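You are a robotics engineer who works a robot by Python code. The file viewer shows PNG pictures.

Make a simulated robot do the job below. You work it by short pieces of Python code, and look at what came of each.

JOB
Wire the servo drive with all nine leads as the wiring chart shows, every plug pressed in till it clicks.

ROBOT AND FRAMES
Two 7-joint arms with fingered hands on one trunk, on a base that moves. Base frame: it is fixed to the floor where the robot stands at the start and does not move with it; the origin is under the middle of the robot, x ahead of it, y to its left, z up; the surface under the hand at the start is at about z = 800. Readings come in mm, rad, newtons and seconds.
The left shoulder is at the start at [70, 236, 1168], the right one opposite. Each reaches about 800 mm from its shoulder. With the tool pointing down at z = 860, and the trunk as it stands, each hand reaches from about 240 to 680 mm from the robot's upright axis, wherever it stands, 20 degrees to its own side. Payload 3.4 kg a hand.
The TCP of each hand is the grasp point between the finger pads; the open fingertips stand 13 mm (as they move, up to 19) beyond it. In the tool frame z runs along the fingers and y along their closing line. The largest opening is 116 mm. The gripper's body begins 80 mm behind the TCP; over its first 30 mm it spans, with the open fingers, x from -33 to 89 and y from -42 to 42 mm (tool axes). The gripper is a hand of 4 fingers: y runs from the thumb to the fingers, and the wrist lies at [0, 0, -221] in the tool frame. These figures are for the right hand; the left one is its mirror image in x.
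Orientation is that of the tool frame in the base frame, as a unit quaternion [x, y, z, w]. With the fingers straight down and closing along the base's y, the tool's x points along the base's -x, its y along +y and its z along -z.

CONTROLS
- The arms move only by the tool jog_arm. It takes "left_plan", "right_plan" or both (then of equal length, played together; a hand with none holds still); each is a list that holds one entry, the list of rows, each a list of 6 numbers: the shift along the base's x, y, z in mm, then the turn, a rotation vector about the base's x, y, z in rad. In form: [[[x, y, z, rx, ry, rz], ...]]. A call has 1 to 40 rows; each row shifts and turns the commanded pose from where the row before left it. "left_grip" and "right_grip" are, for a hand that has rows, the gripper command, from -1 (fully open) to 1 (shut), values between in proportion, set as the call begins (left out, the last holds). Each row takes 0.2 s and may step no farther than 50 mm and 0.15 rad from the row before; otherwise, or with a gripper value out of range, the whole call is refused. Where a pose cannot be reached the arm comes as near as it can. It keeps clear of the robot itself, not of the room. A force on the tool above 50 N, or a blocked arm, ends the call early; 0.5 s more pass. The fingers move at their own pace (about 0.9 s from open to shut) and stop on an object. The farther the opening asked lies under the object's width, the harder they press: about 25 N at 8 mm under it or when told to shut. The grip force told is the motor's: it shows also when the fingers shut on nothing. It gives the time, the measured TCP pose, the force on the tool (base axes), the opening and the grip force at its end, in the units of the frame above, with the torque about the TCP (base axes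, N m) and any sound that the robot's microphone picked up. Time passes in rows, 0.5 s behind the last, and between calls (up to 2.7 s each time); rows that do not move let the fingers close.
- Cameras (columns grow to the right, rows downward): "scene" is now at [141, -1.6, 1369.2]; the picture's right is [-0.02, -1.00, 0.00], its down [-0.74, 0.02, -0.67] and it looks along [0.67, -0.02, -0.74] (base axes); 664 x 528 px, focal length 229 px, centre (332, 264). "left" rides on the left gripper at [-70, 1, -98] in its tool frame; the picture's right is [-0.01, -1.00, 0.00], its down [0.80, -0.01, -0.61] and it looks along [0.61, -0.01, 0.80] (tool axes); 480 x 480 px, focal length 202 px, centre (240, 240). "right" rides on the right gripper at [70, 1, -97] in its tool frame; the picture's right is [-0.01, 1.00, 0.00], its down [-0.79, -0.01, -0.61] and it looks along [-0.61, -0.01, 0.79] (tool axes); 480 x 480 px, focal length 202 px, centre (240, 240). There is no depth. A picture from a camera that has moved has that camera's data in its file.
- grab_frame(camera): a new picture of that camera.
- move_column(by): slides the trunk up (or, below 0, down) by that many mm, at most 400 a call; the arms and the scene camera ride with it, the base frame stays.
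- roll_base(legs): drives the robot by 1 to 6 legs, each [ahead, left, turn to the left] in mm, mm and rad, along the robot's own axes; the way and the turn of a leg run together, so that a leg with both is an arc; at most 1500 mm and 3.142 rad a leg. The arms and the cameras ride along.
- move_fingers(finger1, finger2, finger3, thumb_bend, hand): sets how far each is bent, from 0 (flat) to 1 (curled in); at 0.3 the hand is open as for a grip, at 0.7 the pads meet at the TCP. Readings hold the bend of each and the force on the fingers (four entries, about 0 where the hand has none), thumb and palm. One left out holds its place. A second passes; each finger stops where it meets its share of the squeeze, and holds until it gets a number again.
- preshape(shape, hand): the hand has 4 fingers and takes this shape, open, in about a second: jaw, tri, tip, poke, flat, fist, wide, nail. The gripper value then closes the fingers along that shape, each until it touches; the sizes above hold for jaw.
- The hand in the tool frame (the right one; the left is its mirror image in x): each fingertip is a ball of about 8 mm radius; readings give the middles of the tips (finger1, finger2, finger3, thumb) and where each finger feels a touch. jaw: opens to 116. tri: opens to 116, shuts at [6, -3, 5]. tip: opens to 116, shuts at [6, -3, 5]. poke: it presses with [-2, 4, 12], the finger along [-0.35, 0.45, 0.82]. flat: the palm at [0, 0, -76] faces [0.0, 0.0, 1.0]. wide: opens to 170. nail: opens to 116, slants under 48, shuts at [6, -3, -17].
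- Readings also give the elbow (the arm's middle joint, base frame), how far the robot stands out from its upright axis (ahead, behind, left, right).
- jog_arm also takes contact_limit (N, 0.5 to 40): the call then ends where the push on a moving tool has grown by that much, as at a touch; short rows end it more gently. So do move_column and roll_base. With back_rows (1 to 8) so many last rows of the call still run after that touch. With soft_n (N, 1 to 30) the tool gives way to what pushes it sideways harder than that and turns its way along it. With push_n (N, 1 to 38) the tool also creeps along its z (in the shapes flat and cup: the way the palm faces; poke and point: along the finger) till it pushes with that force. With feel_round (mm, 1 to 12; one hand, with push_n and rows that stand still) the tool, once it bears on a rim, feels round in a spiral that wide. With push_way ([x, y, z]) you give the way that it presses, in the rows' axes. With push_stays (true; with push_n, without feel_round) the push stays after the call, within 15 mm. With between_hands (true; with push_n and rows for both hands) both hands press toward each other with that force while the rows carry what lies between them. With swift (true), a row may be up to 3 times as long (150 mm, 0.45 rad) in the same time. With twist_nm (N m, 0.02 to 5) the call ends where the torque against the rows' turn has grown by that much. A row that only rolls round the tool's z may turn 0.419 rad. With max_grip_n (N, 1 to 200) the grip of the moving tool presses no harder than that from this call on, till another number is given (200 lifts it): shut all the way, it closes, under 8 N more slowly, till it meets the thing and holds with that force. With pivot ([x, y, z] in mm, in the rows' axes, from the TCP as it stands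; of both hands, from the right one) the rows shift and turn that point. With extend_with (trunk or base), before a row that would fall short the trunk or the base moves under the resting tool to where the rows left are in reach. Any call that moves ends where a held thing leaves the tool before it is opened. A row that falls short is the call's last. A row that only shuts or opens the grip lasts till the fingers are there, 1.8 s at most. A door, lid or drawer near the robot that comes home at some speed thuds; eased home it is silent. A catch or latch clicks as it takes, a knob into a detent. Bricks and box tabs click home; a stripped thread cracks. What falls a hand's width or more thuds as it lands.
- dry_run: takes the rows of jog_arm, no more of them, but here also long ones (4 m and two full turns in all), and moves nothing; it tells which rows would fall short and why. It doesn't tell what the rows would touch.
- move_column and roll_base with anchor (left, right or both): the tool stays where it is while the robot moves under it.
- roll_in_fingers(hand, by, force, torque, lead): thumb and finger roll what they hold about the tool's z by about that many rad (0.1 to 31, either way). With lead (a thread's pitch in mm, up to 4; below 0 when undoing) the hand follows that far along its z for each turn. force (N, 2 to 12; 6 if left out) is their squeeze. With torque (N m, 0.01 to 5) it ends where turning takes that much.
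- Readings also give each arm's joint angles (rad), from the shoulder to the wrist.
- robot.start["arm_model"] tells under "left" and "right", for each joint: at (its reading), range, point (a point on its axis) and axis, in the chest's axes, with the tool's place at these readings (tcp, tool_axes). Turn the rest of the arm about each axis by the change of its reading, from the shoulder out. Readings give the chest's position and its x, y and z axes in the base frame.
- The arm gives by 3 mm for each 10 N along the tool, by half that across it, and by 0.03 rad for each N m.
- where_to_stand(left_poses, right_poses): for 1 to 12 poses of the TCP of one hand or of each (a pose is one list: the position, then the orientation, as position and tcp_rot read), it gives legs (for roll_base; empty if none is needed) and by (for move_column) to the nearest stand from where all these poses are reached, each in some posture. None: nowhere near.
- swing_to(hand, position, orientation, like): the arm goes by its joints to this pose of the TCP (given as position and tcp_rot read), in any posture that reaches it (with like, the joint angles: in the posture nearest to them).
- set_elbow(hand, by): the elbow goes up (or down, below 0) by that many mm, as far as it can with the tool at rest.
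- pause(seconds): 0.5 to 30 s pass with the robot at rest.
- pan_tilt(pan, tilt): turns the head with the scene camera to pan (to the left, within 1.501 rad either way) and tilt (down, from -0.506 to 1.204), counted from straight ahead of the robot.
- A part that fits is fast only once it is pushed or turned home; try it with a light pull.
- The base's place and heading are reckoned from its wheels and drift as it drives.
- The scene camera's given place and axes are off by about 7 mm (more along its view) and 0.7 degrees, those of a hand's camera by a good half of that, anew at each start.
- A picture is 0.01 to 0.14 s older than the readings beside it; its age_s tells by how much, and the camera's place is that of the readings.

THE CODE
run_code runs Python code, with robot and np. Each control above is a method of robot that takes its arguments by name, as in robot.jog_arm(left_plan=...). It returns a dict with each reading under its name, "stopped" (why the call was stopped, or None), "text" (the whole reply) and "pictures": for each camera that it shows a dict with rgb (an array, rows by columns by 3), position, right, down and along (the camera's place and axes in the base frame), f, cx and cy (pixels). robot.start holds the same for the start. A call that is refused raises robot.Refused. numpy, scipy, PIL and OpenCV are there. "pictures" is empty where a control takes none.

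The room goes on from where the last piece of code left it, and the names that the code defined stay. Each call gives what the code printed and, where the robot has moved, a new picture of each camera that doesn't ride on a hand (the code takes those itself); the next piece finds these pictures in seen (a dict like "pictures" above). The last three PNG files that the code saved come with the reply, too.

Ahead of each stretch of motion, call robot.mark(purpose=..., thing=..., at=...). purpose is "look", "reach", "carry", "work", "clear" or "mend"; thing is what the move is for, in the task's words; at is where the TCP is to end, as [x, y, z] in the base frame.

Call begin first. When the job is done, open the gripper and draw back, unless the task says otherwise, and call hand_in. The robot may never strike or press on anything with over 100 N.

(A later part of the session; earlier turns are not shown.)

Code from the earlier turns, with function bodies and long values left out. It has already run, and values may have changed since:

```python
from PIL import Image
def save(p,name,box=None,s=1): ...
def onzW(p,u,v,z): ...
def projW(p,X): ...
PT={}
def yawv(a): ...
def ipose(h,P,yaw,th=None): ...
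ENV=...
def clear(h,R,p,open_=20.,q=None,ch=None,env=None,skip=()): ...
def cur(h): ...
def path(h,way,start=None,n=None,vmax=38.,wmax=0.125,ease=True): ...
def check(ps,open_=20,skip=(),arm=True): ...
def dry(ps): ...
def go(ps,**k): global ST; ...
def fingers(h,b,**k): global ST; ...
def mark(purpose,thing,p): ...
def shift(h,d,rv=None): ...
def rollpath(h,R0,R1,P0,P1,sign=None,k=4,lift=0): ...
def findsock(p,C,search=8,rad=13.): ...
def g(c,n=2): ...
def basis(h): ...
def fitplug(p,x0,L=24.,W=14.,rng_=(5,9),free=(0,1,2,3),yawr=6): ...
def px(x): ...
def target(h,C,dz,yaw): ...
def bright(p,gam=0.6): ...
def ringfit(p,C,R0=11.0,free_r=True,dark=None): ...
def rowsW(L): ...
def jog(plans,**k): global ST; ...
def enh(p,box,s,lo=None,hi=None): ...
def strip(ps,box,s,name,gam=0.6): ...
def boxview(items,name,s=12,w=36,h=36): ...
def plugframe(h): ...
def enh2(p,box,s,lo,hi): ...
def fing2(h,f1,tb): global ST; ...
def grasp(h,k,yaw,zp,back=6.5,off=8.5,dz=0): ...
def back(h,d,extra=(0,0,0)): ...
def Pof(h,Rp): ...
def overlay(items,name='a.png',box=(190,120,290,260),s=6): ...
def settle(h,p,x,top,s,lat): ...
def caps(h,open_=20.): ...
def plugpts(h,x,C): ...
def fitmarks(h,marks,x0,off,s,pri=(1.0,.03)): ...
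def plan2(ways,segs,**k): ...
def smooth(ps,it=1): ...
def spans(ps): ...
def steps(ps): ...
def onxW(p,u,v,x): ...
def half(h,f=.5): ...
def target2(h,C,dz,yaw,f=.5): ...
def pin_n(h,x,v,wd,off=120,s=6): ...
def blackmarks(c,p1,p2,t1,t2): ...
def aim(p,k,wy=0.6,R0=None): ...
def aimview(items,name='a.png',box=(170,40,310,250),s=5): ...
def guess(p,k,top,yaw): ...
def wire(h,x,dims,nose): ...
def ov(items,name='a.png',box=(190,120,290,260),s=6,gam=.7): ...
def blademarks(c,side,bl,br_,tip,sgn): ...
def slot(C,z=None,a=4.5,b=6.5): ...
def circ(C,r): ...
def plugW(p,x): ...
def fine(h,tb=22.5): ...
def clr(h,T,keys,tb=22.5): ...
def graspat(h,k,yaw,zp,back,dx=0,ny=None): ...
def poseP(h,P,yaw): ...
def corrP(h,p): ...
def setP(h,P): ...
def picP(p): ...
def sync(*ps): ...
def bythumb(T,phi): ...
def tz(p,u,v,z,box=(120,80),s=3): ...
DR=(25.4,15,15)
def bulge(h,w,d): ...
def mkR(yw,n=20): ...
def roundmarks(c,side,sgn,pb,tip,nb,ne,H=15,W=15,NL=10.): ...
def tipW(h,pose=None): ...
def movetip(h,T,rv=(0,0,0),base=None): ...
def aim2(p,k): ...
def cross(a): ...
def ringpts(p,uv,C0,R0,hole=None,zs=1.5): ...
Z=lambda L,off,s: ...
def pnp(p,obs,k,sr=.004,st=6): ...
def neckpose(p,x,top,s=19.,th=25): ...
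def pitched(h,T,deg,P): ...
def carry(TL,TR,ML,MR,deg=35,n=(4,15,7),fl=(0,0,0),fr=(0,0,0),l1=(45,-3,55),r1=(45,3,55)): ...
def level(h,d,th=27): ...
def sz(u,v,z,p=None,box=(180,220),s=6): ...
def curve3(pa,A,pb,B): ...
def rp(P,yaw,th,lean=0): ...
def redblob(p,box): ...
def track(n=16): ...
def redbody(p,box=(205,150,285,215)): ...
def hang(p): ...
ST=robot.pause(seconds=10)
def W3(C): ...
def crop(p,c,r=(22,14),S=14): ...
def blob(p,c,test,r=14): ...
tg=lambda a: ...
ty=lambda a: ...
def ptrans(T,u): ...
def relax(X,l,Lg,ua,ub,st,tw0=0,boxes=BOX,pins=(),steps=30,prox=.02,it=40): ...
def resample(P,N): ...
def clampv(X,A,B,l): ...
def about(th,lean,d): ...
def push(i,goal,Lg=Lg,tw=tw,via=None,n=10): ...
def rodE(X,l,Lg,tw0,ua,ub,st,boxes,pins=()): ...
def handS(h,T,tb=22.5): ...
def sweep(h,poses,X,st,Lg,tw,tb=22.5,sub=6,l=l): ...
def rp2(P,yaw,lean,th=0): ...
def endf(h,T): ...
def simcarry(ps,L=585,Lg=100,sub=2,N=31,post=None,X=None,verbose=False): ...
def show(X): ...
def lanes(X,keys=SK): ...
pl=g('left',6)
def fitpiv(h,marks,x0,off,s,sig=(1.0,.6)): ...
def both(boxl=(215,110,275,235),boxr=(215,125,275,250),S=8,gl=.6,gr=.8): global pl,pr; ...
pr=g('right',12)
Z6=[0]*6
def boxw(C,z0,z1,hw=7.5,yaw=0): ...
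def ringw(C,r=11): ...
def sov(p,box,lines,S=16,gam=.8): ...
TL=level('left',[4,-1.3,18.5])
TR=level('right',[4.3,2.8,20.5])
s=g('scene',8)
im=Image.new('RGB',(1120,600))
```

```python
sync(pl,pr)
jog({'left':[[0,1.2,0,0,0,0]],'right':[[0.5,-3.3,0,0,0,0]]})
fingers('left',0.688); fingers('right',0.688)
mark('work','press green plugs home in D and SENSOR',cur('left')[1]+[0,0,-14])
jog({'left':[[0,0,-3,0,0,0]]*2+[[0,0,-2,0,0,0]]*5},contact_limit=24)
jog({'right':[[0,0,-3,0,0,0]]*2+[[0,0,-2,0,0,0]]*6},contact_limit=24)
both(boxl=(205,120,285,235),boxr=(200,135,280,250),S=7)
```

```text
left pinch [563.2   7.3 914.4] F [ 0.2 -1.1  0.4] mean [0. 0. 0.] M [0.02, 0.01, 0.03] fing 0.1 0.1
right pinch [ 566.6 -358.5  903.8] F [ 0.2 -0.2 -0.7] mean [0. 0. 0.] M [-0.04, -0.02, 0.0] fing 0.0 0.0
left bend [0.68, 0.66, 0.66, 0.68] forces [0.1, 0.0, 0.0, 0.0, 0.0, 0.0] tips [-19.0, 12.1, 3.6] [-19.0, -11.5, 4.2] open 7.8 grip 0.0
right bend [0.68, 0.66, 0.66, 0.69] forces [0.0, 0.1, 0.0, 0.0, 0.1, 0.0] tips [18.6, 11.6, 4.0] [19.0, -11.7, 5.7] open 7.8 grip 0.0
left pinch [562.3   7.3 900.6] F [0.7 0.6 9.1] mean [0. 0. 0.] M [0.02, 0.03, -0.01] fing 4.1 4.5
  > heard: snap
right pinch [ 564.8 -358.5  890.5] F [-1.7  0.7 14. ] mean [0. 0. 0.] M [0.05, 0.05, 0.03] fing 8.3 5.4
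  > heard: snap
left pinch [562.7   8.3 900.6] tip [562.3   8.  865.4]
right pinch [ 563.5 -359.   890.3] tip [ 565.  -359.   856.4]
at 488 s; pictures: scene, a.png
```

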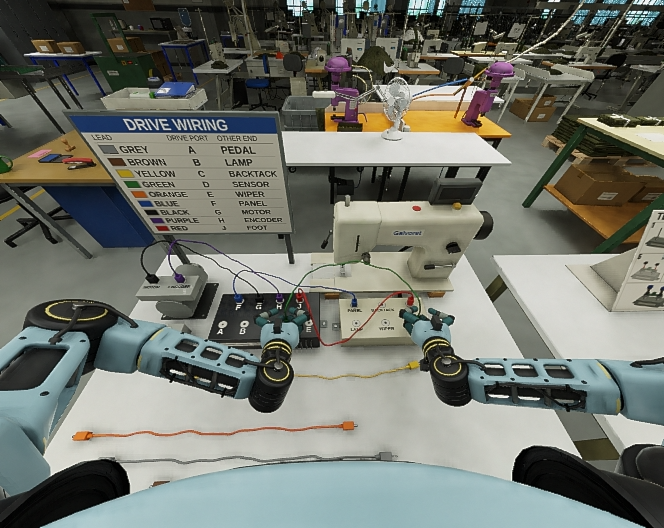

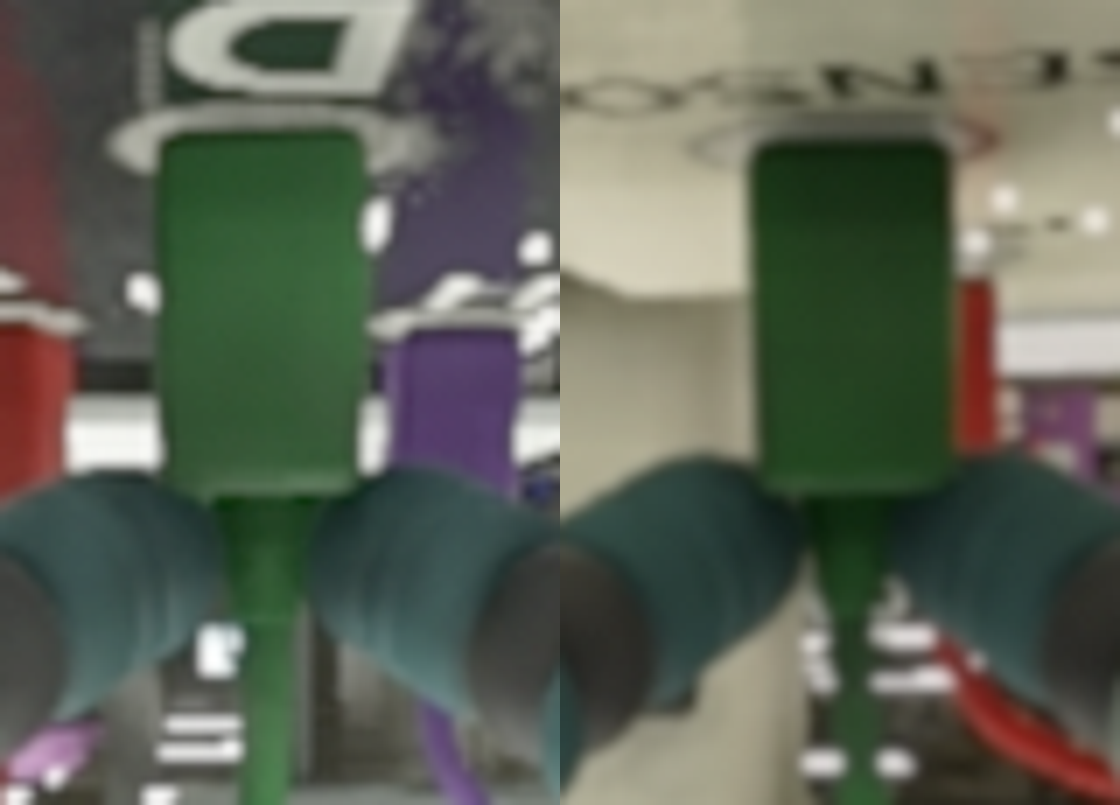

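```python
sync(pl,pr)
ENV['pD']=([554,1.5,869],[570,17.5,906]); ENV['pSENSOR']=([557,-365,859],[573,-349,896])
TF=ipose('right',[625.5,-358.5,903],0,np.radians(27))
pR=path('right',[ipose('right',[572,-358.8,900],-7,np.radians(27)),TF],n=6)
for T in pR: print(Pof('right',T),clr('right',T,['pSENSOR','pFOOT']),clear('right',T[0],T[1],30,env={k:ENV[k] for k in ('pSENSOR','mach')}))
h='left'; HL=poseP(h,[443.5,256.5,846],83); H1=poseP(h,[446,250,866],82)
a0=shift(h,[-14,2,10]); a1=shift(h,[-34,16,26])
w=bulge(h,rollpath(h,a1[0],H1[0],Pof(h,a1),Pof(h,H1),k=7),(30,14,24))
pL=path(h,[a0,a1]+w+[HL],n=19)
ps=smooth({'left':pL,'right':pR+[pR[-1]]*13}); check(ps,30); steps(ps); r=dry(ps)
print([clear(h,T[0],T[1],30) for T in ps[h]])
```

```text
[ 567.6 -358.8  896.2] [(4.5, 'pSENSOR', 'tip'), (39.6, 'pFOOT', 'tip')] (5.0, 'pSENSOR', 'tip')
[ 577.4 -358.8  900.8] [(7.1, 'pSENSOR', 'tip'), (30.9, 'pFOOT', 'tip')] (7.5, 'pSENSOR', 'tip')
[ 589.1 -358.7  902. ] [(14.5, 'pSENSOR', 'tip'), (20.9, 'pFOOT', 'tip')] (14.3, 'pSENSOR', 'tip')
[ 602.5 -358.7  902.7] [(23.0, 'pSENSOR', 'fing'), (10.6, 'pFOOT', 'tip')] (21.9, 'pSENSOR', 'tip')
[ 617.9 -358.6  903. ] [(31.5, 'pSENSOR', 'fing'), (5.3, 'pFOOT', 'tip')] (30.2, 'pSENSOR', 'fing')
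[ 625.5 -358.5  903. ] [(33.9, 'pSENSOR', 'prox'), (5.4, 'pFOOT', 'tip')] (27.0, 'mach', 'cam')
left 21 rows; clearance (5.9, 'pD', 'tip', 1) margin 0.02 err 10.8 [1.02, 1.22, -1.76, 2.23, 0.73, -1.54, -2.05]
right 21 rows; clearance (4.9, 'pSENSOR', 'tip', 0) margin 0.22 err 0.0 [0.78, 1.23, -1.54, 2.16, -0.37, -0.95, 0.21]
left 21 max step 20.6 turn 0.138
right 21 max step 13.5 turn 0.031
every row is in reach
left fingertips at the last pose, as now bent (base frame): [[723.0, 318.0, 844.0], [702.0, 280.0, 846.0], [742.0, 267.0, 846.0], [745.0, 311.0, 842.0]]
right fingertips at the last pose, as now bent (base frame): [[812.0, -310.0, 898.0], [810.0, -301.0, 942.0], [804.0, -342.0, 942.0], [808.0, -333.0, 899.0]]
[(6.4, 'pD', 'tip'), (5.9, 'pD', 'tip'), (18.2, 'pD', 'tip'), (24.9, 'pD', 'tip'), (31.3, 'pD', 'tip'), (43.3, 'pD', 'tip'), (43.9, 'drive', 'tip'), (42.1, 'drive', 'tip'), (40.2, 'drive', 'tip'), (38.4, 'drive', 'tip'), (37.4, 'drive', 'tip'), (37.7, 'drive', 'tip'), (39.4, 'drive', 'tip'), (32.6, 'drive', 'tip'), (26.6, 'drive', 'tip'), (24.0, 'drive', 'tip'), (29.3, 'drive', 'tip'), (29.1, 'drive', 'spare'), (19.8, 'drive', 'spare'), (12.8, 'drive', 'spare'), (11.2, 'drive', 'spare')]
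at 488 s; pictures: scene
```

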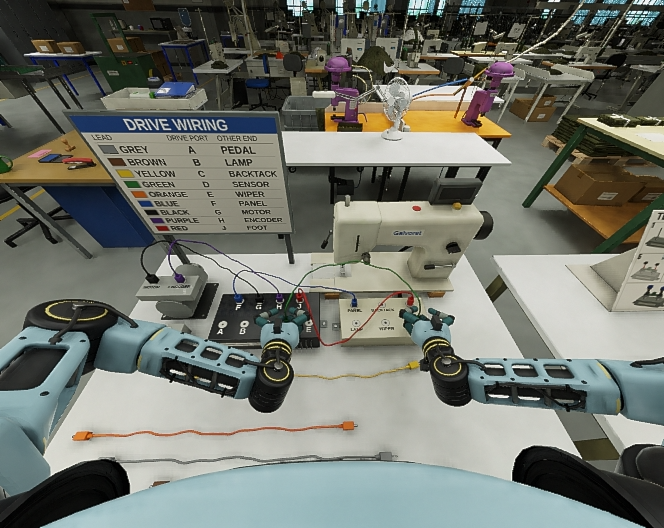

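```python
mark('mend','red plug at FOOT came unlatched: press it again (left hand goes to the yellow plug)',TF[1])
fingers('left',0.6); fingers('right',0.6)
go(ps)
pl=g('left',1); pl=g('left',4); pr=g('right',5); s=g('scene',4)
print(picP(pr),ST['right_finger forces'])
save(bright(pr,.8),'a.png',(160,60,340,300),4.5); save(pl,'b.png',(170,120,320,320),4.5); save(s,'c.png',(330,250,470,370),7)
```

```text
left bend [0.6, 0.66, 0.66, 0.6] forces [0.1, 0.0, 0.0, 0.0, 0.0, 0.0] tips [-19.2, 21.8, 3.9] [-18.1, -23.3, 5.0] open 30.0 grip 0.0
right bend [0.6, 0.66, 0.66, 0.58] forces [0.1, 0.0, 0.0, 0.1, 0.0, 0.0] tips [18.1, 23.0, 4.9] [19.4, -24.6, 3.8] open 31.8 grip 0.0
left pinch [443.4 255.5 845.2] err [-0.  -1.  -0.7] [-0.2  0.2  0.1] F [ 0.7  0.2 -0.2] q [1.42, 1.16, -2.21, 2.24, 0.8, -1.44, -1.93]
right pinch [ 624.4 -357.9  902.3] err [-1.1  0.6 -0.7] [-0.1 -0.1  0.1] F [-0.9 -0.1  0. ] q [1.11, 1.23, -1.92, 2.17, -0.39, -1.0, 0.34]
[ 624.  -358.1  902.3] [0.0, 0.1, 0.0, 0.0, 0.0, 0.0]
at 496 s; pictures: scene, a.png, b.png, c.png
```

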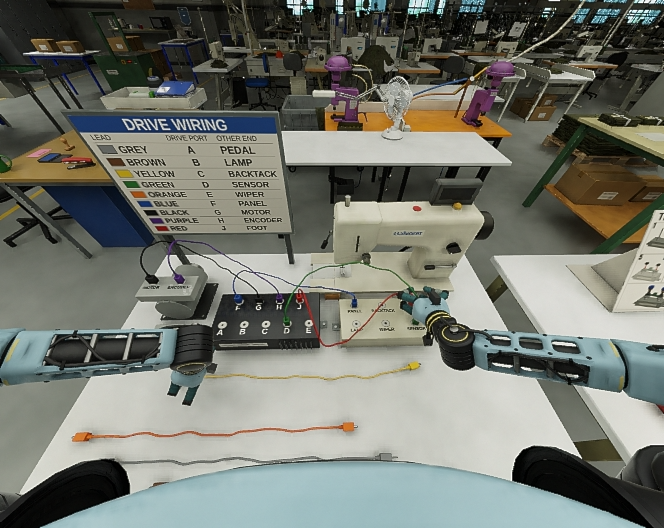

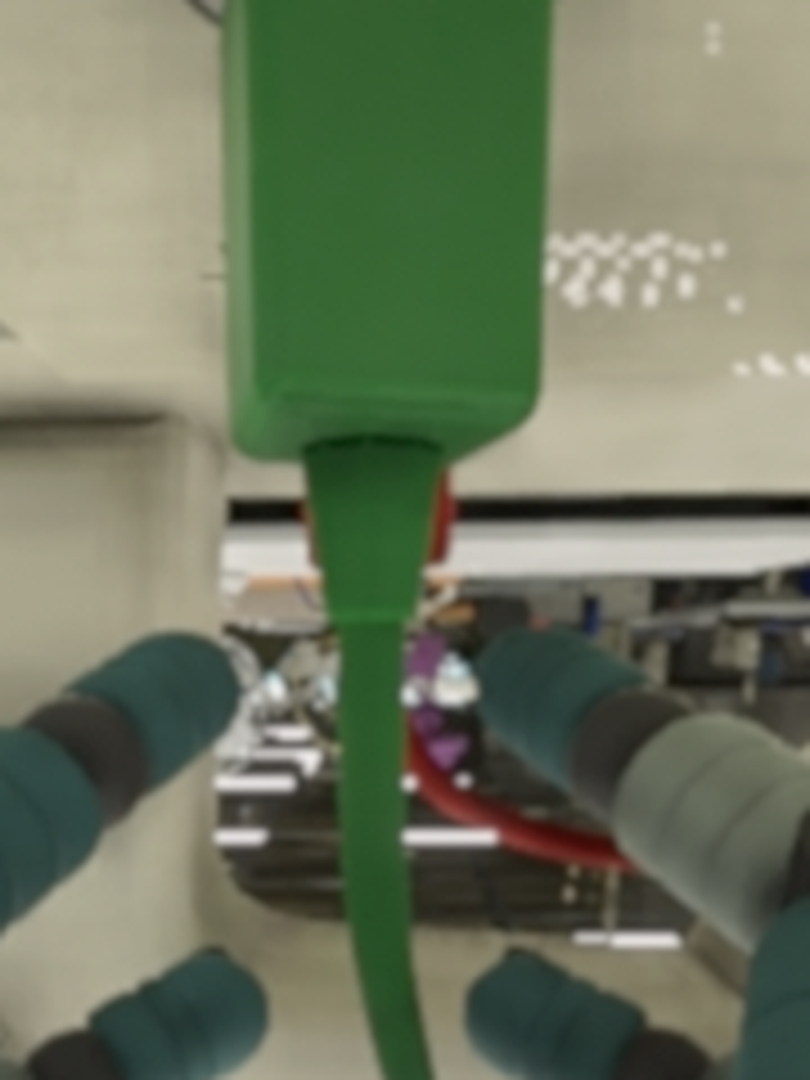

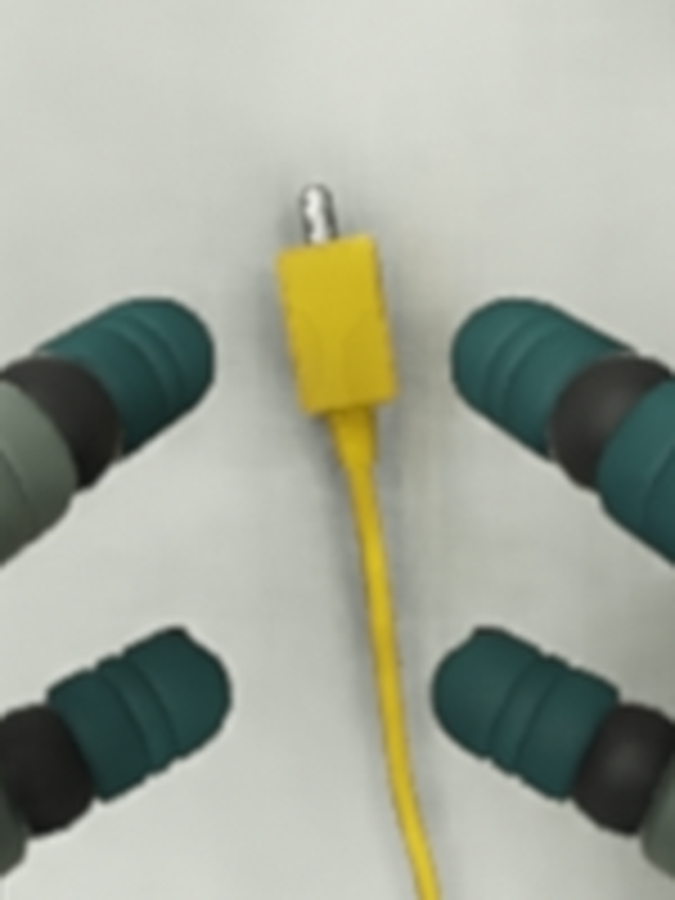

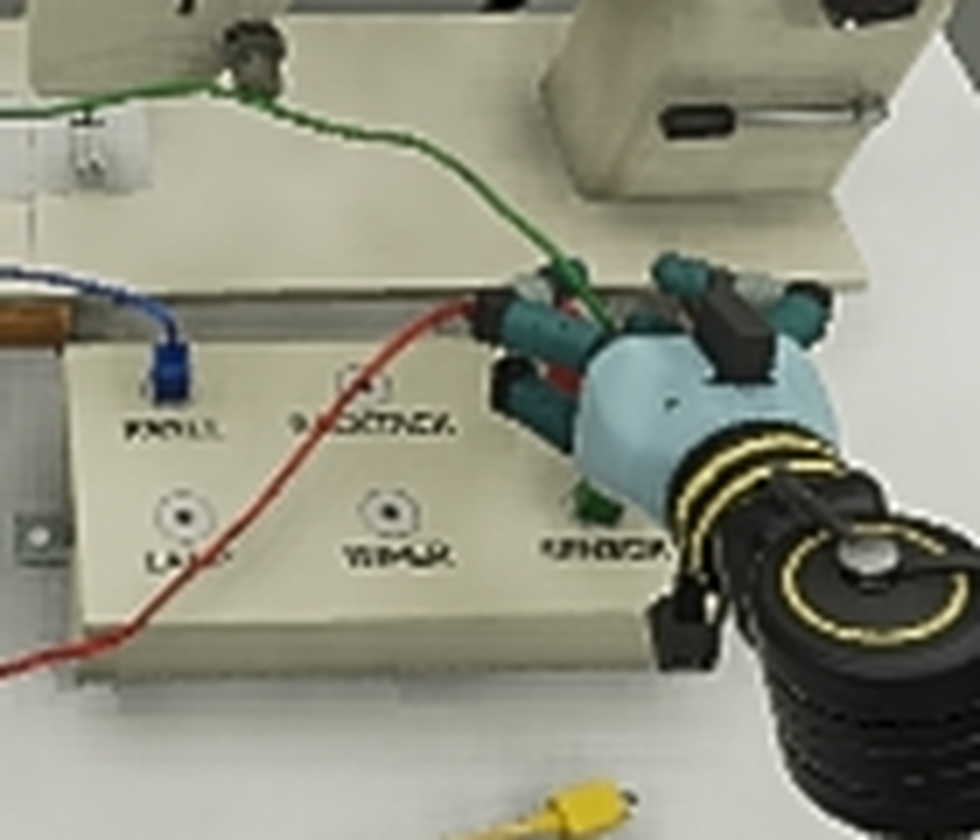

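```python
sync(pr)
jog({'right':[[0.8,2.5,-3,0,0,0]]})
fingers('right',0.688)
mark('mend','press red plug home again in FOOT',cur('right')[1]+[0,0,-12])
jog({'right':[[0,0,-2,0,0,0]]*7},contact_limit=22)
pr=g('right',1); pr=g('right',4); print(picP(pr))
save(bright(pr,.8),'a.png',(160,100,340,300),4.5)
```

```text
right pinch [ 626.9 -354.5  898.7] F [ 0.5  0.8 -1.2] mean [0. 0. 0.] M [-0.01, 0.01, 0.02] fing 0.1 0.0
right bend [0.67, 0.66, 0.66, 0.67] forces [0.0, 0.1, 0.0, 0.0, 0.1, 0.1] tips [19.4, 12.0, 4.6] [18.6, -10.3, 4.6] open 7.9 grip 0.1
right pinch [ 625.5 -354.5  891. ] F [-1.9  0.1 10.5] mean [0. 0. 0.] M [-0.02, 0.1, 0.03] fing 6.2 5.2
[ 624.7 -356.4  891. ]
at 499 s; pictures: scene, a.png
```

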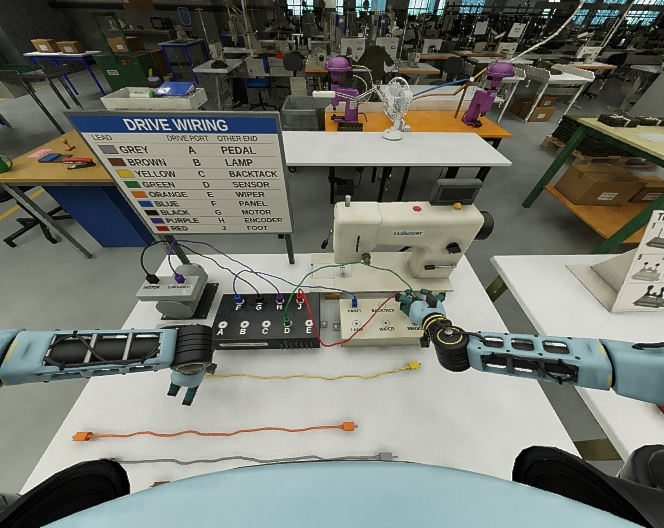

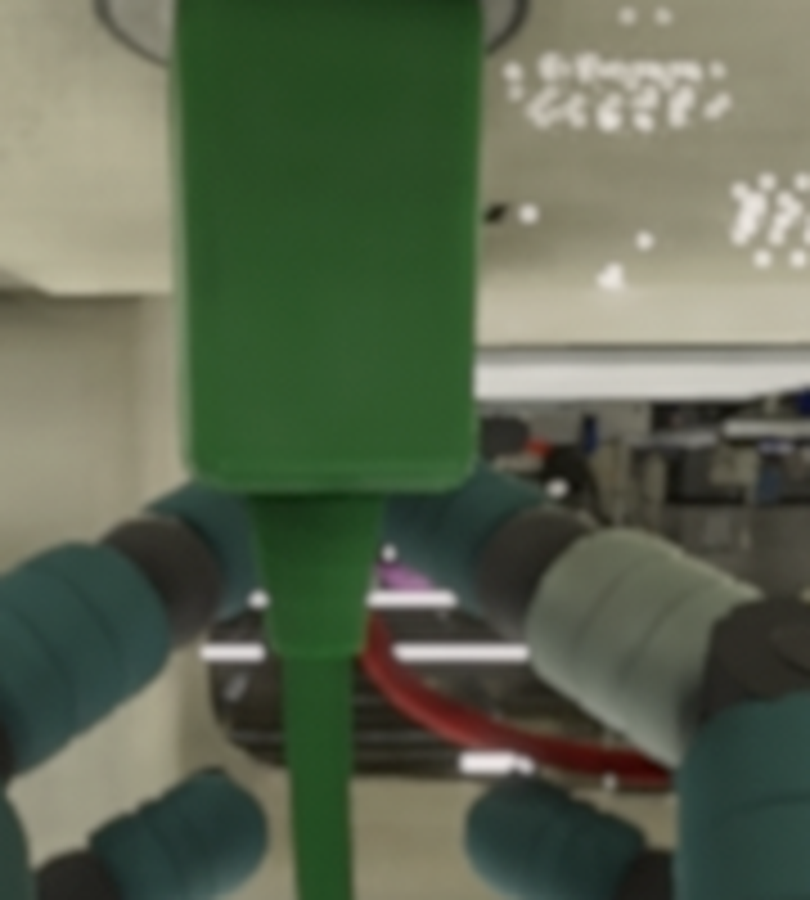

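```python
print(ST['text'][-1800:])
s=g('scene',16); sov(s,(385,280,440,325),boxw(PT['FOOT'],859,884.4),S=18).save('a.png')
```

```text
time: 499.0
left_position: [727.8, 299.1, 840.0]
left_tcp_rot: [-0.581, 0.785, 0.128, 0.172]
left_wrist_force: [0.3, -1.0, 0.6]
left_moment: [0.01, 0.01, 0.0]
left_opening: 29.8
left_grip_force: 0.1
left_shape: fingers
left_bend: [0.6, 0.66, 0.66, 0.6]
left_finger forces: [0.0, 0.0, 0.1, 0.1, 0.1, 0.0]
left_fingertips: [[-19.2, 21.8, 3.9], [18.3, 21.2, -17.3], [19.2, -21.0, -17.2], [-18.1, -23.3, 5.0]]
left_joint angles: [1.421, 1.161, -2.213, 2.241, 0.801, -1.435, -1.934]
left_elbow: [645.3, 457.6, 1212.2]
right_position: [812.6, -318.2, 910.0]
right_tcp_rot: [0.072, 0.848, -0.046, 0.523]
right_wrist_force: [-1.9, 0.4, 10.5]
right_moment: [0.0, 0.1, 0.03]
right_opening: 7.6
right_grip_force: 5.5
right_shape: fingers
right_bend: [0.69, 0.66, 0.66, 0.65]
right_finger forces: [6.2, 0.0, 0.0, 0.1, 5.2, 0.0]
right_fingertips: [[19.4, 8.7, 4.3], [-19.7, 21.7, -18.0], [-19.4, -21.0, -16.7], [18.1, -13.0, 2.6]]
right_touch: [[22.6, 6.0, 4.8], -, -, [23.3, -10.3, 6.0]]
right_joint angles: [1.079, 1.185, -1.922, 2.128, -0.421, -1.007, 0.368]
right_elbow: [460.5, -483.3, 1178.1]
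right joints allow a turn about the tool's z of: [2.793, -3.665]
trunk travel left (down, up): [-754.0, 186.0]
robot x, y, heading: [366.8, 15.4, -0.171]
stands out: [504.0, 263.0, 550.0, 548.0]
chest position: [369.9, 21.4, 1248.5]
chest axes: [[0.9848, -0.1737, -0.0004], [0.1737, 0.9848, -0.0008], [0.0005, 0.0007, 1.0]]
head pan, tilt: [-0.023, 0.834]
at 499 s; pictures: a.png
```

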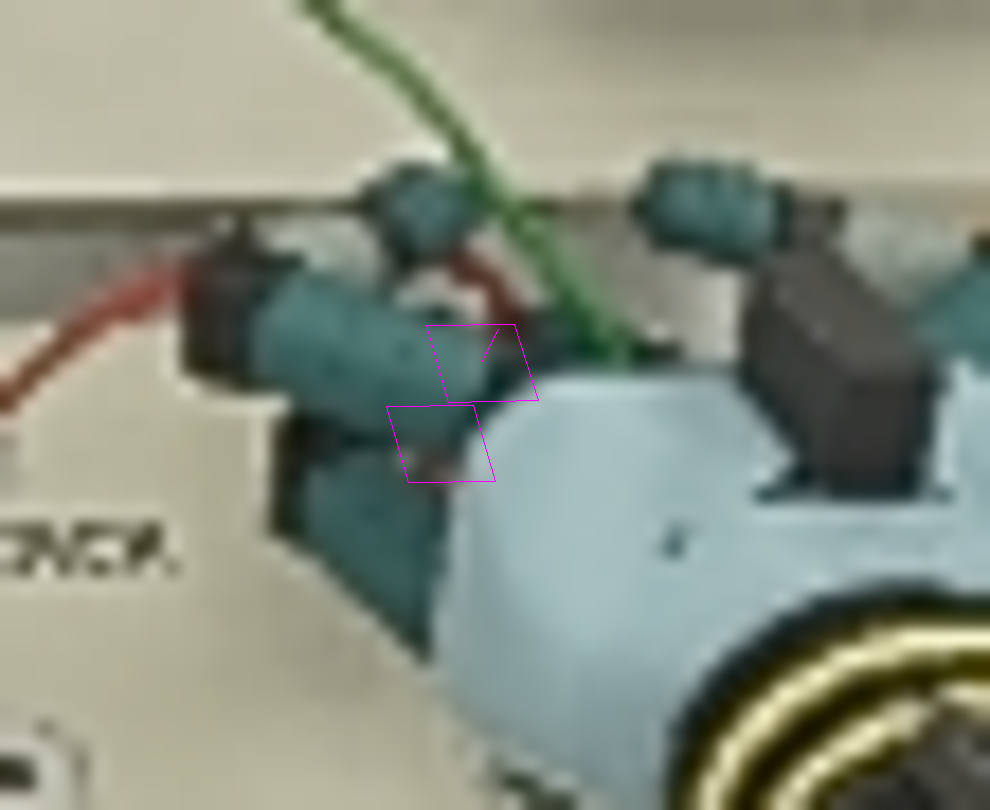

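```python
jog({'right':[[-0.3,-0.5,-1.2,0,0,0],[0,-0.3,-1.2,0,0,0],[0,0,-1,0,0,0],Z6,Z6]},contact_limit=12)
pr=g('right',1); pr=g('right',2); print(picP(pr),ST['right_fingertips'],ST.get('right_touch'))
```

```text
right pinch [ 623.4 -357.4  888.7] F [-1.6 -4.3 20.5] mean [-3.  -4.8 19.8] M [-0.26, 0.11, 0.04] fing 3.0 20.7
[ 622.9 -358.9  888.3] [[19.0, 15.4, 6.6], [-19.7, 21.7, -18.0], [-19.4, -21.0, -16.7], [18.5, -10.7, 5.4]] [[22.1, 8.6, 5.6], None, None, [20.8, -7.5, 7.1]]
at 500 s; pictures: scene
```

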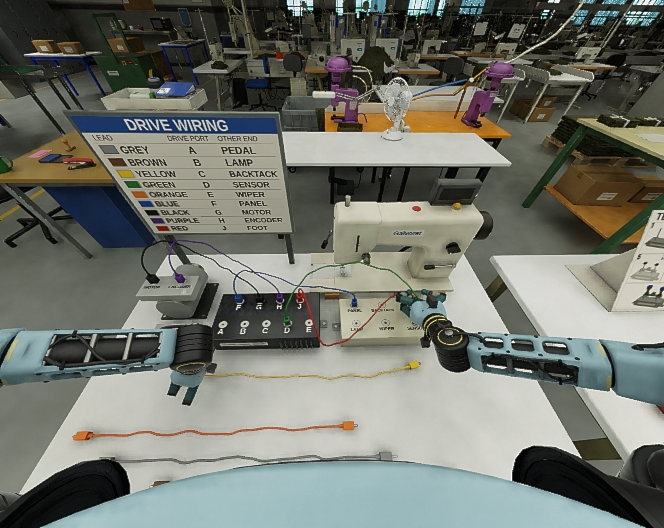

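```python
sync(pr)
mark('look','red plug at FOOT',cur('right')[1]+[0,0,12])
T=ipose('right',[624,-357.5,901],-13,np.radians(26))
print(clr('right',T,['pSENSOR','pFOOT'],tb=13))
go({'right':path('right',[shift('right',[0,0,7]),T],n=4)})
pr=g('right',1); pr=g('right',8); print(picP(pr),ST['right_fingertips'])
box=(195,125,285,235); S=9
im=Image.fromarray(bright(pr,.8)['rgb']).crop(box).resize((90*S,110*S),Image.BICUBIC); im.save('a.png')
print(projW(pr,PT['FOOT']),PT['FOOT'])
```

```text
[(22.1, 'pSENSOR', 'fing'), (-3.0, 'pFOOT', 'tip')]
STOPPED stopped in row 4 (right hand): the held thing left the tool; the commanded pose is now the measured one
right pinch [ 627.  -355.5  894.3] err [ 3.2  1.9 -6.8] [0.4 0.5 1.7] F [ 0.1 -0.6  0.6] q [1.04, 1.08, -1.86, 2.13, -0.3, -1.28, 0.38]
  > stopped in row 4 (right hand): the held thing left the tool; the commanded pose is now the measured one
[ 625.6 -355.6  894.2] [[20.0, 9.0, 2.9], [-19.7, 21.7, -18.0], [-19.4, -21.0, -16.7], [18.4, -11.8, 5.6]]
[237.4 146.9] [ 624.8 -356.5  859. ]
at 502 s; pictures: scene, a.png
```

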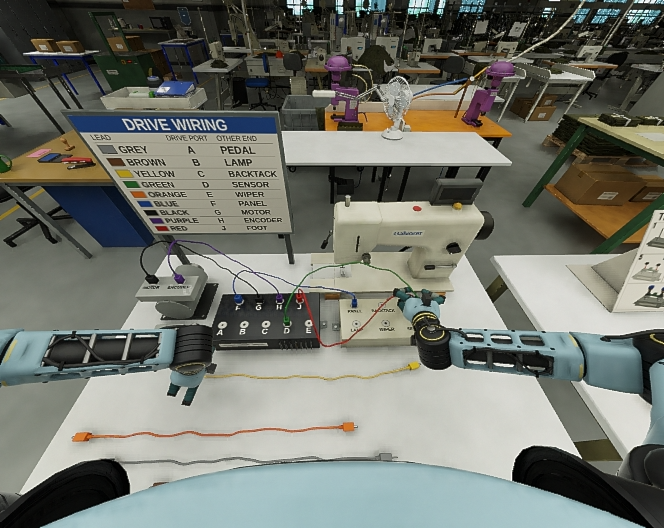

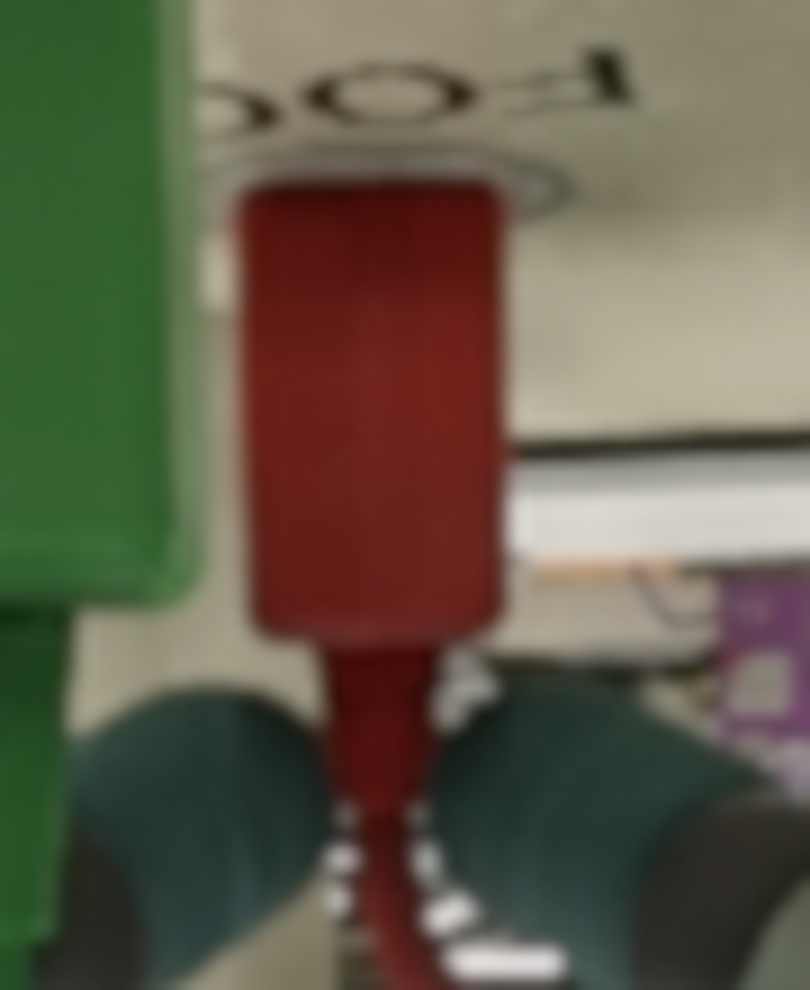

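```python
sync(pr); pr0=pr
T=ipose('right',[625.3,-356.8,879.5],-9,np.radians(32))
print(clr('right',T,['pSENSOR'],tb=21),clear('right',T[0],T[1],28,env={k:ENV[k] for k in ('mach',)}), T[1]+T[0]@[70,1,-97])
mark('work','light pull on red plug in FOOT',T[1])
fingers('right',0.61)
go({'right':path('right',[T],n=4)})
fing2('right',0.69,0.678)
pr=g('right',1); pr=g('right',5); print(picP(pr)); pA=pr
save(bright(pr,.8),'a.png',(195,140,285,250),8)
```

```text
[(14.5, 'pSENSOR', 'prox')] (12.0, 'mach', 'tip') [ 513.7 -338.1  890.1]
right bend [0.61, 0.66, 0.66, 0.6] forces [0.1, 0.0, 0.0, 0.1, 0.1, 0.1] tips [19.1, 21.5, 4.1] [18.8, -22.6, 3.8] open 27.6 grip 0.1
right pinch [ 624.9 -358.   879.4] err [-0.5 -1.2 -0.1] [-0.1 -0.4  0.1] F [0.1 0.3 0.3] q [1.06, 1.1, -1.86, 2.12, -0.21, -1.17, 0.32]
right bend [0.65, 0.66, 0.66, 0.66] forces [6.6, 0.0, 0.0, 0.1, 8.2, 0.0] tips [18.5, 14.2, 6.2] [18.7, -13.3, 4.9] F [-0.6 -0.1  1.2]
[ 625.3 -360.   879.5]
at 506 s; pictures: scene, a.png
```

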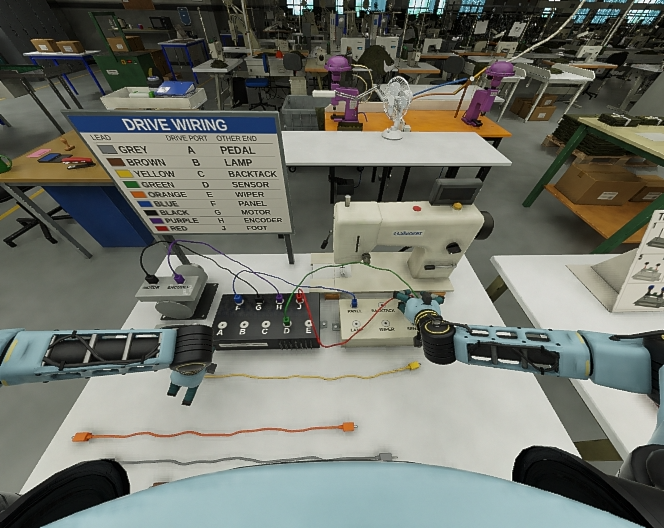

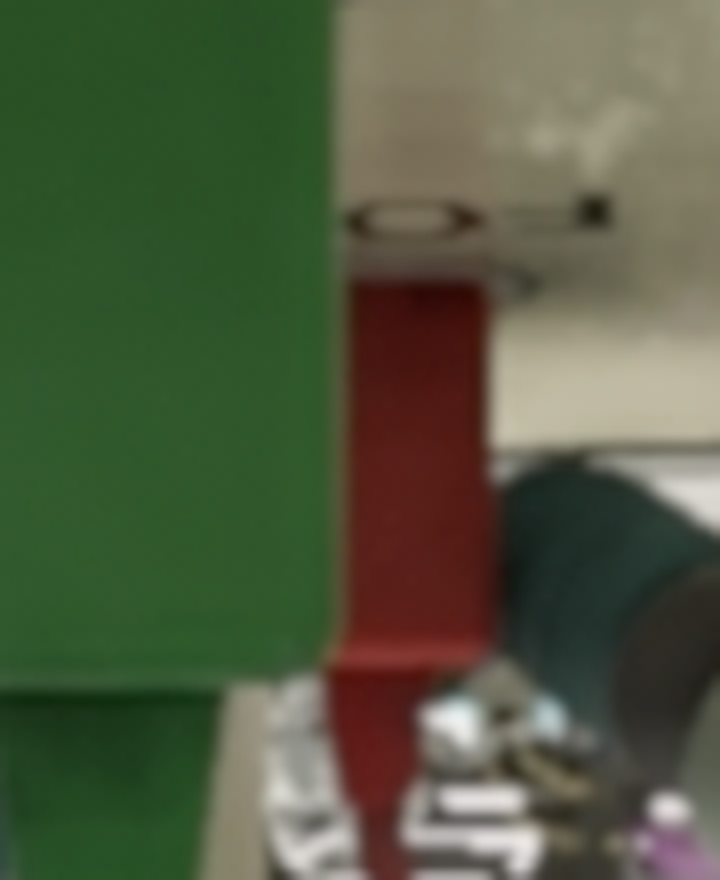

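```python
sync(pr)
jog({'right':[[0,0,.8,0,0,0]]*4+[Z6]*3})
pr=g('right',1); pr=g('right',5); print(picP(pr))
im=Image.new('RGB',(1200,880))
for i,q in enumerate((pA,pr)): im.paste(Image.fromarray(bright(q,.8)['rgb']).crop((220,140,295,250)).resize((600,880),Image.BICUBIC),(600*i,0))
im.save('a.png')
```

```text
right pinch [ 625.  -358.3  881.5] F [ 1.  -2.1 -5.2] mean [-0.1 -1.8 -4.6] M [-0.04, -0.04, 0.07] fing 5.9 7.5
[ 625.  -357.9  882.8]
at 507 s; pictures: scene, a.png
```

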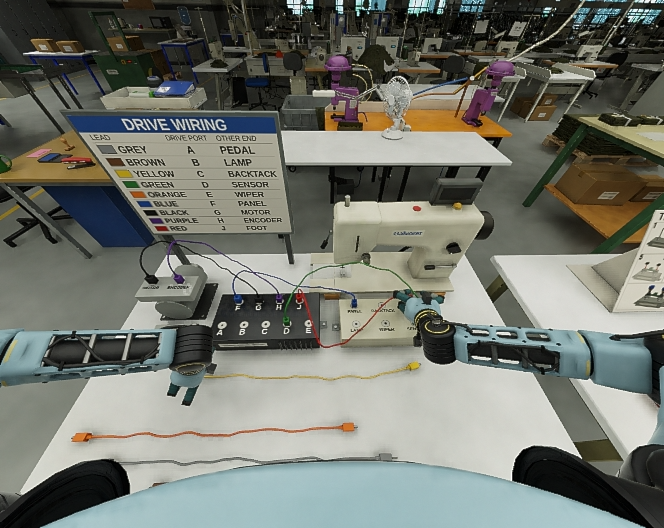

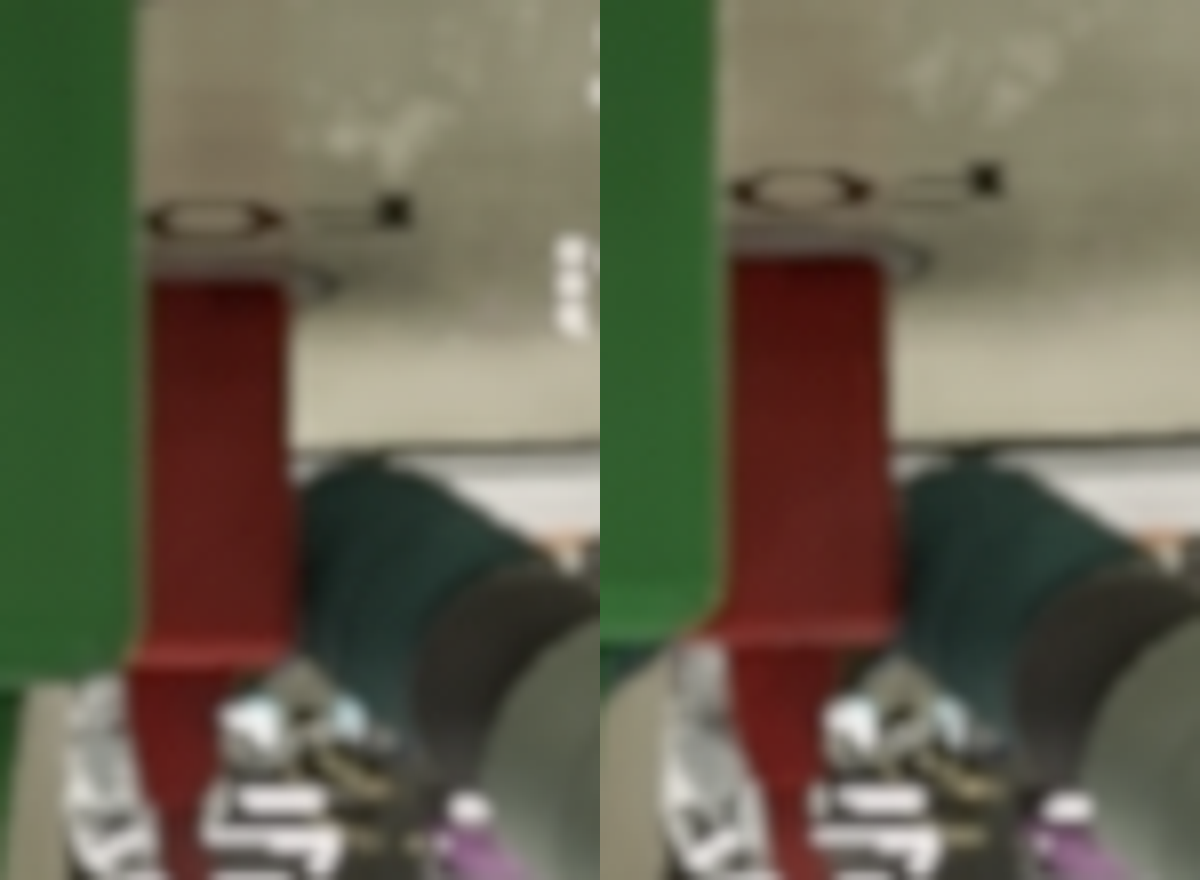

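```python
def grab(c):
    r=robot.grab_frame(camera=c)
    for l_ in r['text'].split('\n'):
        if 'heard' in l_: print('  >>',l_)
    return r['pictures'][c]
sync(pr); s=g('scene',8)
uv=blob(s,(414,366),ty); PT['yellowR']=onzW(s,*uv,808); print(PT['yellowR'])
a=onzW(s,392+(1020-616)/14,352+(552-392)/14,808); b=onzW(s,392+(820-616)/14,352+(615-392)/14,808); print(np.degrees(np.arctan2(*(a-b)[1::-1])))
h='right'; yw=-70
Pg=PT['yellowR']-6.5*yawv(yw); HR=poseP(h,[Pg[0],Pg[1],846],yw); H1=poseP(h,[Pg[0]+4,Pg[1],872],yw+2)
print(clr(h,poseP(h,[Pg[0],Pg[1],812.5],yw),['mach']))
W0=[ipose(h,[617,-358,893],-6,np.radians(32)),ipose(h,[590,-358.5,901],-1,np.radians(33)),ipose(h,[560,-358.5,903],0,np.radians(35)),ipose(h,[533,-358,906],0,np.radians(39))]
w=bulge(h,rollpath(h,W0[-1][0],H1[0],Pof(h,W0[-1]),Pof(h,H1),k=6),(6,0,10))
ps=smooth({h:path(h,W0+w+[HR],n=21)}); check(ps,30); steps(ps); r=dry(ps)
print([(Pof(h,T).round().tolist(),clear(h,T[0],T[1],30)) for T in ps[h]])
```

```text
[ 462.2 -341.4  808. ]
-75.49966423277145
[(10.7, 'mach', 'sprox')]
right 23 rows; clearance (4.8, 'pFOOT', 'tip', 0) margin 0.04 err 0.0 [1.18, 0.78, -1.95, 2.18, 0.79, -1.65, -1.91]
right 23 max step 31.5 turn 0.136
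every row is in reach
right fingertips at the last pose, as now bent (base frame): [[635.0, -272.0, 845.0], [620.0, -229.0, 851.0], [662.0, -222.0, 850.0], [662.0, -267.0, 848.0]]
[([622.0, -358.0, 885.0], (4.8, 'pFOOT', 'tip')), ([609.0, -358.0, 893.0], (6.2, 'pFOOT', 'tip')), ([579.0, -358.0, 901.0], (7.8, 'pSENSOR', 'tip')), ([546.0, -358.0, 905.0], (11.8, 'pSENSOR', 'tip')), ([530.0, -357.0, 906.0], (22.9, 'pSENSOR', 'tip')), ([527.0, -356.0, 906.0], (23.8, 'pSENSOR', 'tip')), ([524.0, -354.0, 905.0], (23.6, 'pSENSOR', 'tip')), ([521.0, -353.0, 905.0], (23.8, 'pSENSOR', 'tip')), ([517.0, -351.0, 904.0], (24.3, 'pSENSOR', 'tip')), ([514.0, -350.0, 903.0], (25.1, 'pSENSOR', 'tip')), ([510.0, -349.0, 901.0], (26.3, 'pSENSOR', 'tip')), ([506.0, -347.0, 900.0], (27.8, 'pSENSOR', 'tip')), ([502.0, -346.0, 898.0], (29.7, 'pSENSOR', 'tip')), ([497.0, -344.0, 895.0], (32.1, 'pSENSOR', 'tip')), ([493.0, -343.0, 892.0], (32.5, 'mach', 'tip')), ([488.0, -342.0, 889.0], (29.5, 'mach', 'tip')), ([483.0, -340.0, 886.0], (26.9, 'mach', 'tip')), ([478.0, -339.0, 882.0], (25.4, 'mach', 'tip')), ([473.0, -337.0, 879.0], (25.6, 'mach', 'tip')), ([468.0, -336.0, 875.0], (26.6, 'mach', 'tip')), ([463.0, -335.0, 864.0], (26.5, 'mach', 'tip')), ([461.0, -335.0, 851.0], (19.6, 'mach', 'spare')), ([460.0, -335.0, 846.0], (16.0, 'mach', 'spare'))]
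at 507 s; pictures: scene
```

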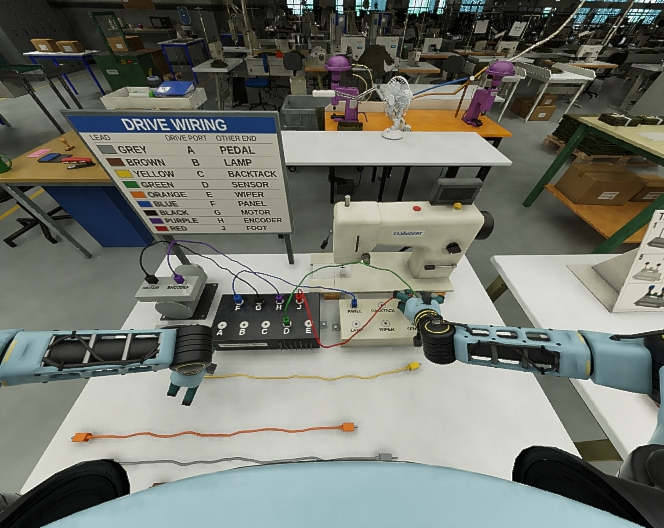

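```python
p1=path(h,W0,n=6,ease=False); p2=path(h,w+[HR],start=W0[-1],n=16,ease=False)
ps=smooth({h:p1+p2}); check(ps,30); steps(ps)
mark('reach','right plug of the yellow lead',HR[1])
fingers('right',0.595)
go(ps)
pr=g('right',1); pr=g('right',4); pl=g('left',4); s=g('scene',4)
xl=fitplug(pl,guess(pl,'yellowL',817,92),L=25.4,W=15,rng_=(8,8),yawr=9); xr=fitplug(pr,guess(pr,'yellowR',815.5,-75),L=25.4,W=15,rng_=(10,8),yawr=9)
print(px(xl),plugW(pl,xl),px(xr),plugW(pr,xr),picP(pl),picP(pr))
ov([(pl,xl,DR,10),(pr,xr,DR,10)],'a.png',box=(205,145,280,245),s=8,gam=1)
save(s,'b.png',(260,240,450,380),5.5)
```

```text
right 24 rows; clearance (4.8, 'pFOOT', 'tip', 0) margin 0.04 err 0.0 [1.16, 0.79, -1.93, 2.18, 0.78, -1.66, -1.91]
right 24 max step 17.0 turn 0.145
right bend [0.59, 0.66, 0.66, 0.59] forces [0.0, 0.1, 0.1, 0.1, 0.0, 0.0] tips [18.8, 24.6, 4.8] [19.0, -23.6, 4.3] open 33.0 grip 0.1
right pinch [ 459.5 -335.1  845.1] err [-0.3  0.2 -0.9] [-0.1 -0.2 -0.4] F [-0.8 -0.5  0.4] q [1.32, 0.74, -2.1, 2.19, 0.85, -1.57, -1.82]
[s 3.6 lat 1.6 top -30.5 yaw -9.2 pitch 0.0] (array([443.9, 259.3, 813.9]), np.float64(92.48334638913178)) [s 7.2 lat -0.3 top -30.9 yaw 6.6 pitch 0.0] (array([ 462.6, -341.5,  814.9]), np.float64(-76.82243926007267)) [441.9 256.1 844.5] [ 459.7 -334.7  845.8]
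at 513 s; pictures: scene, a.png, b.png
```

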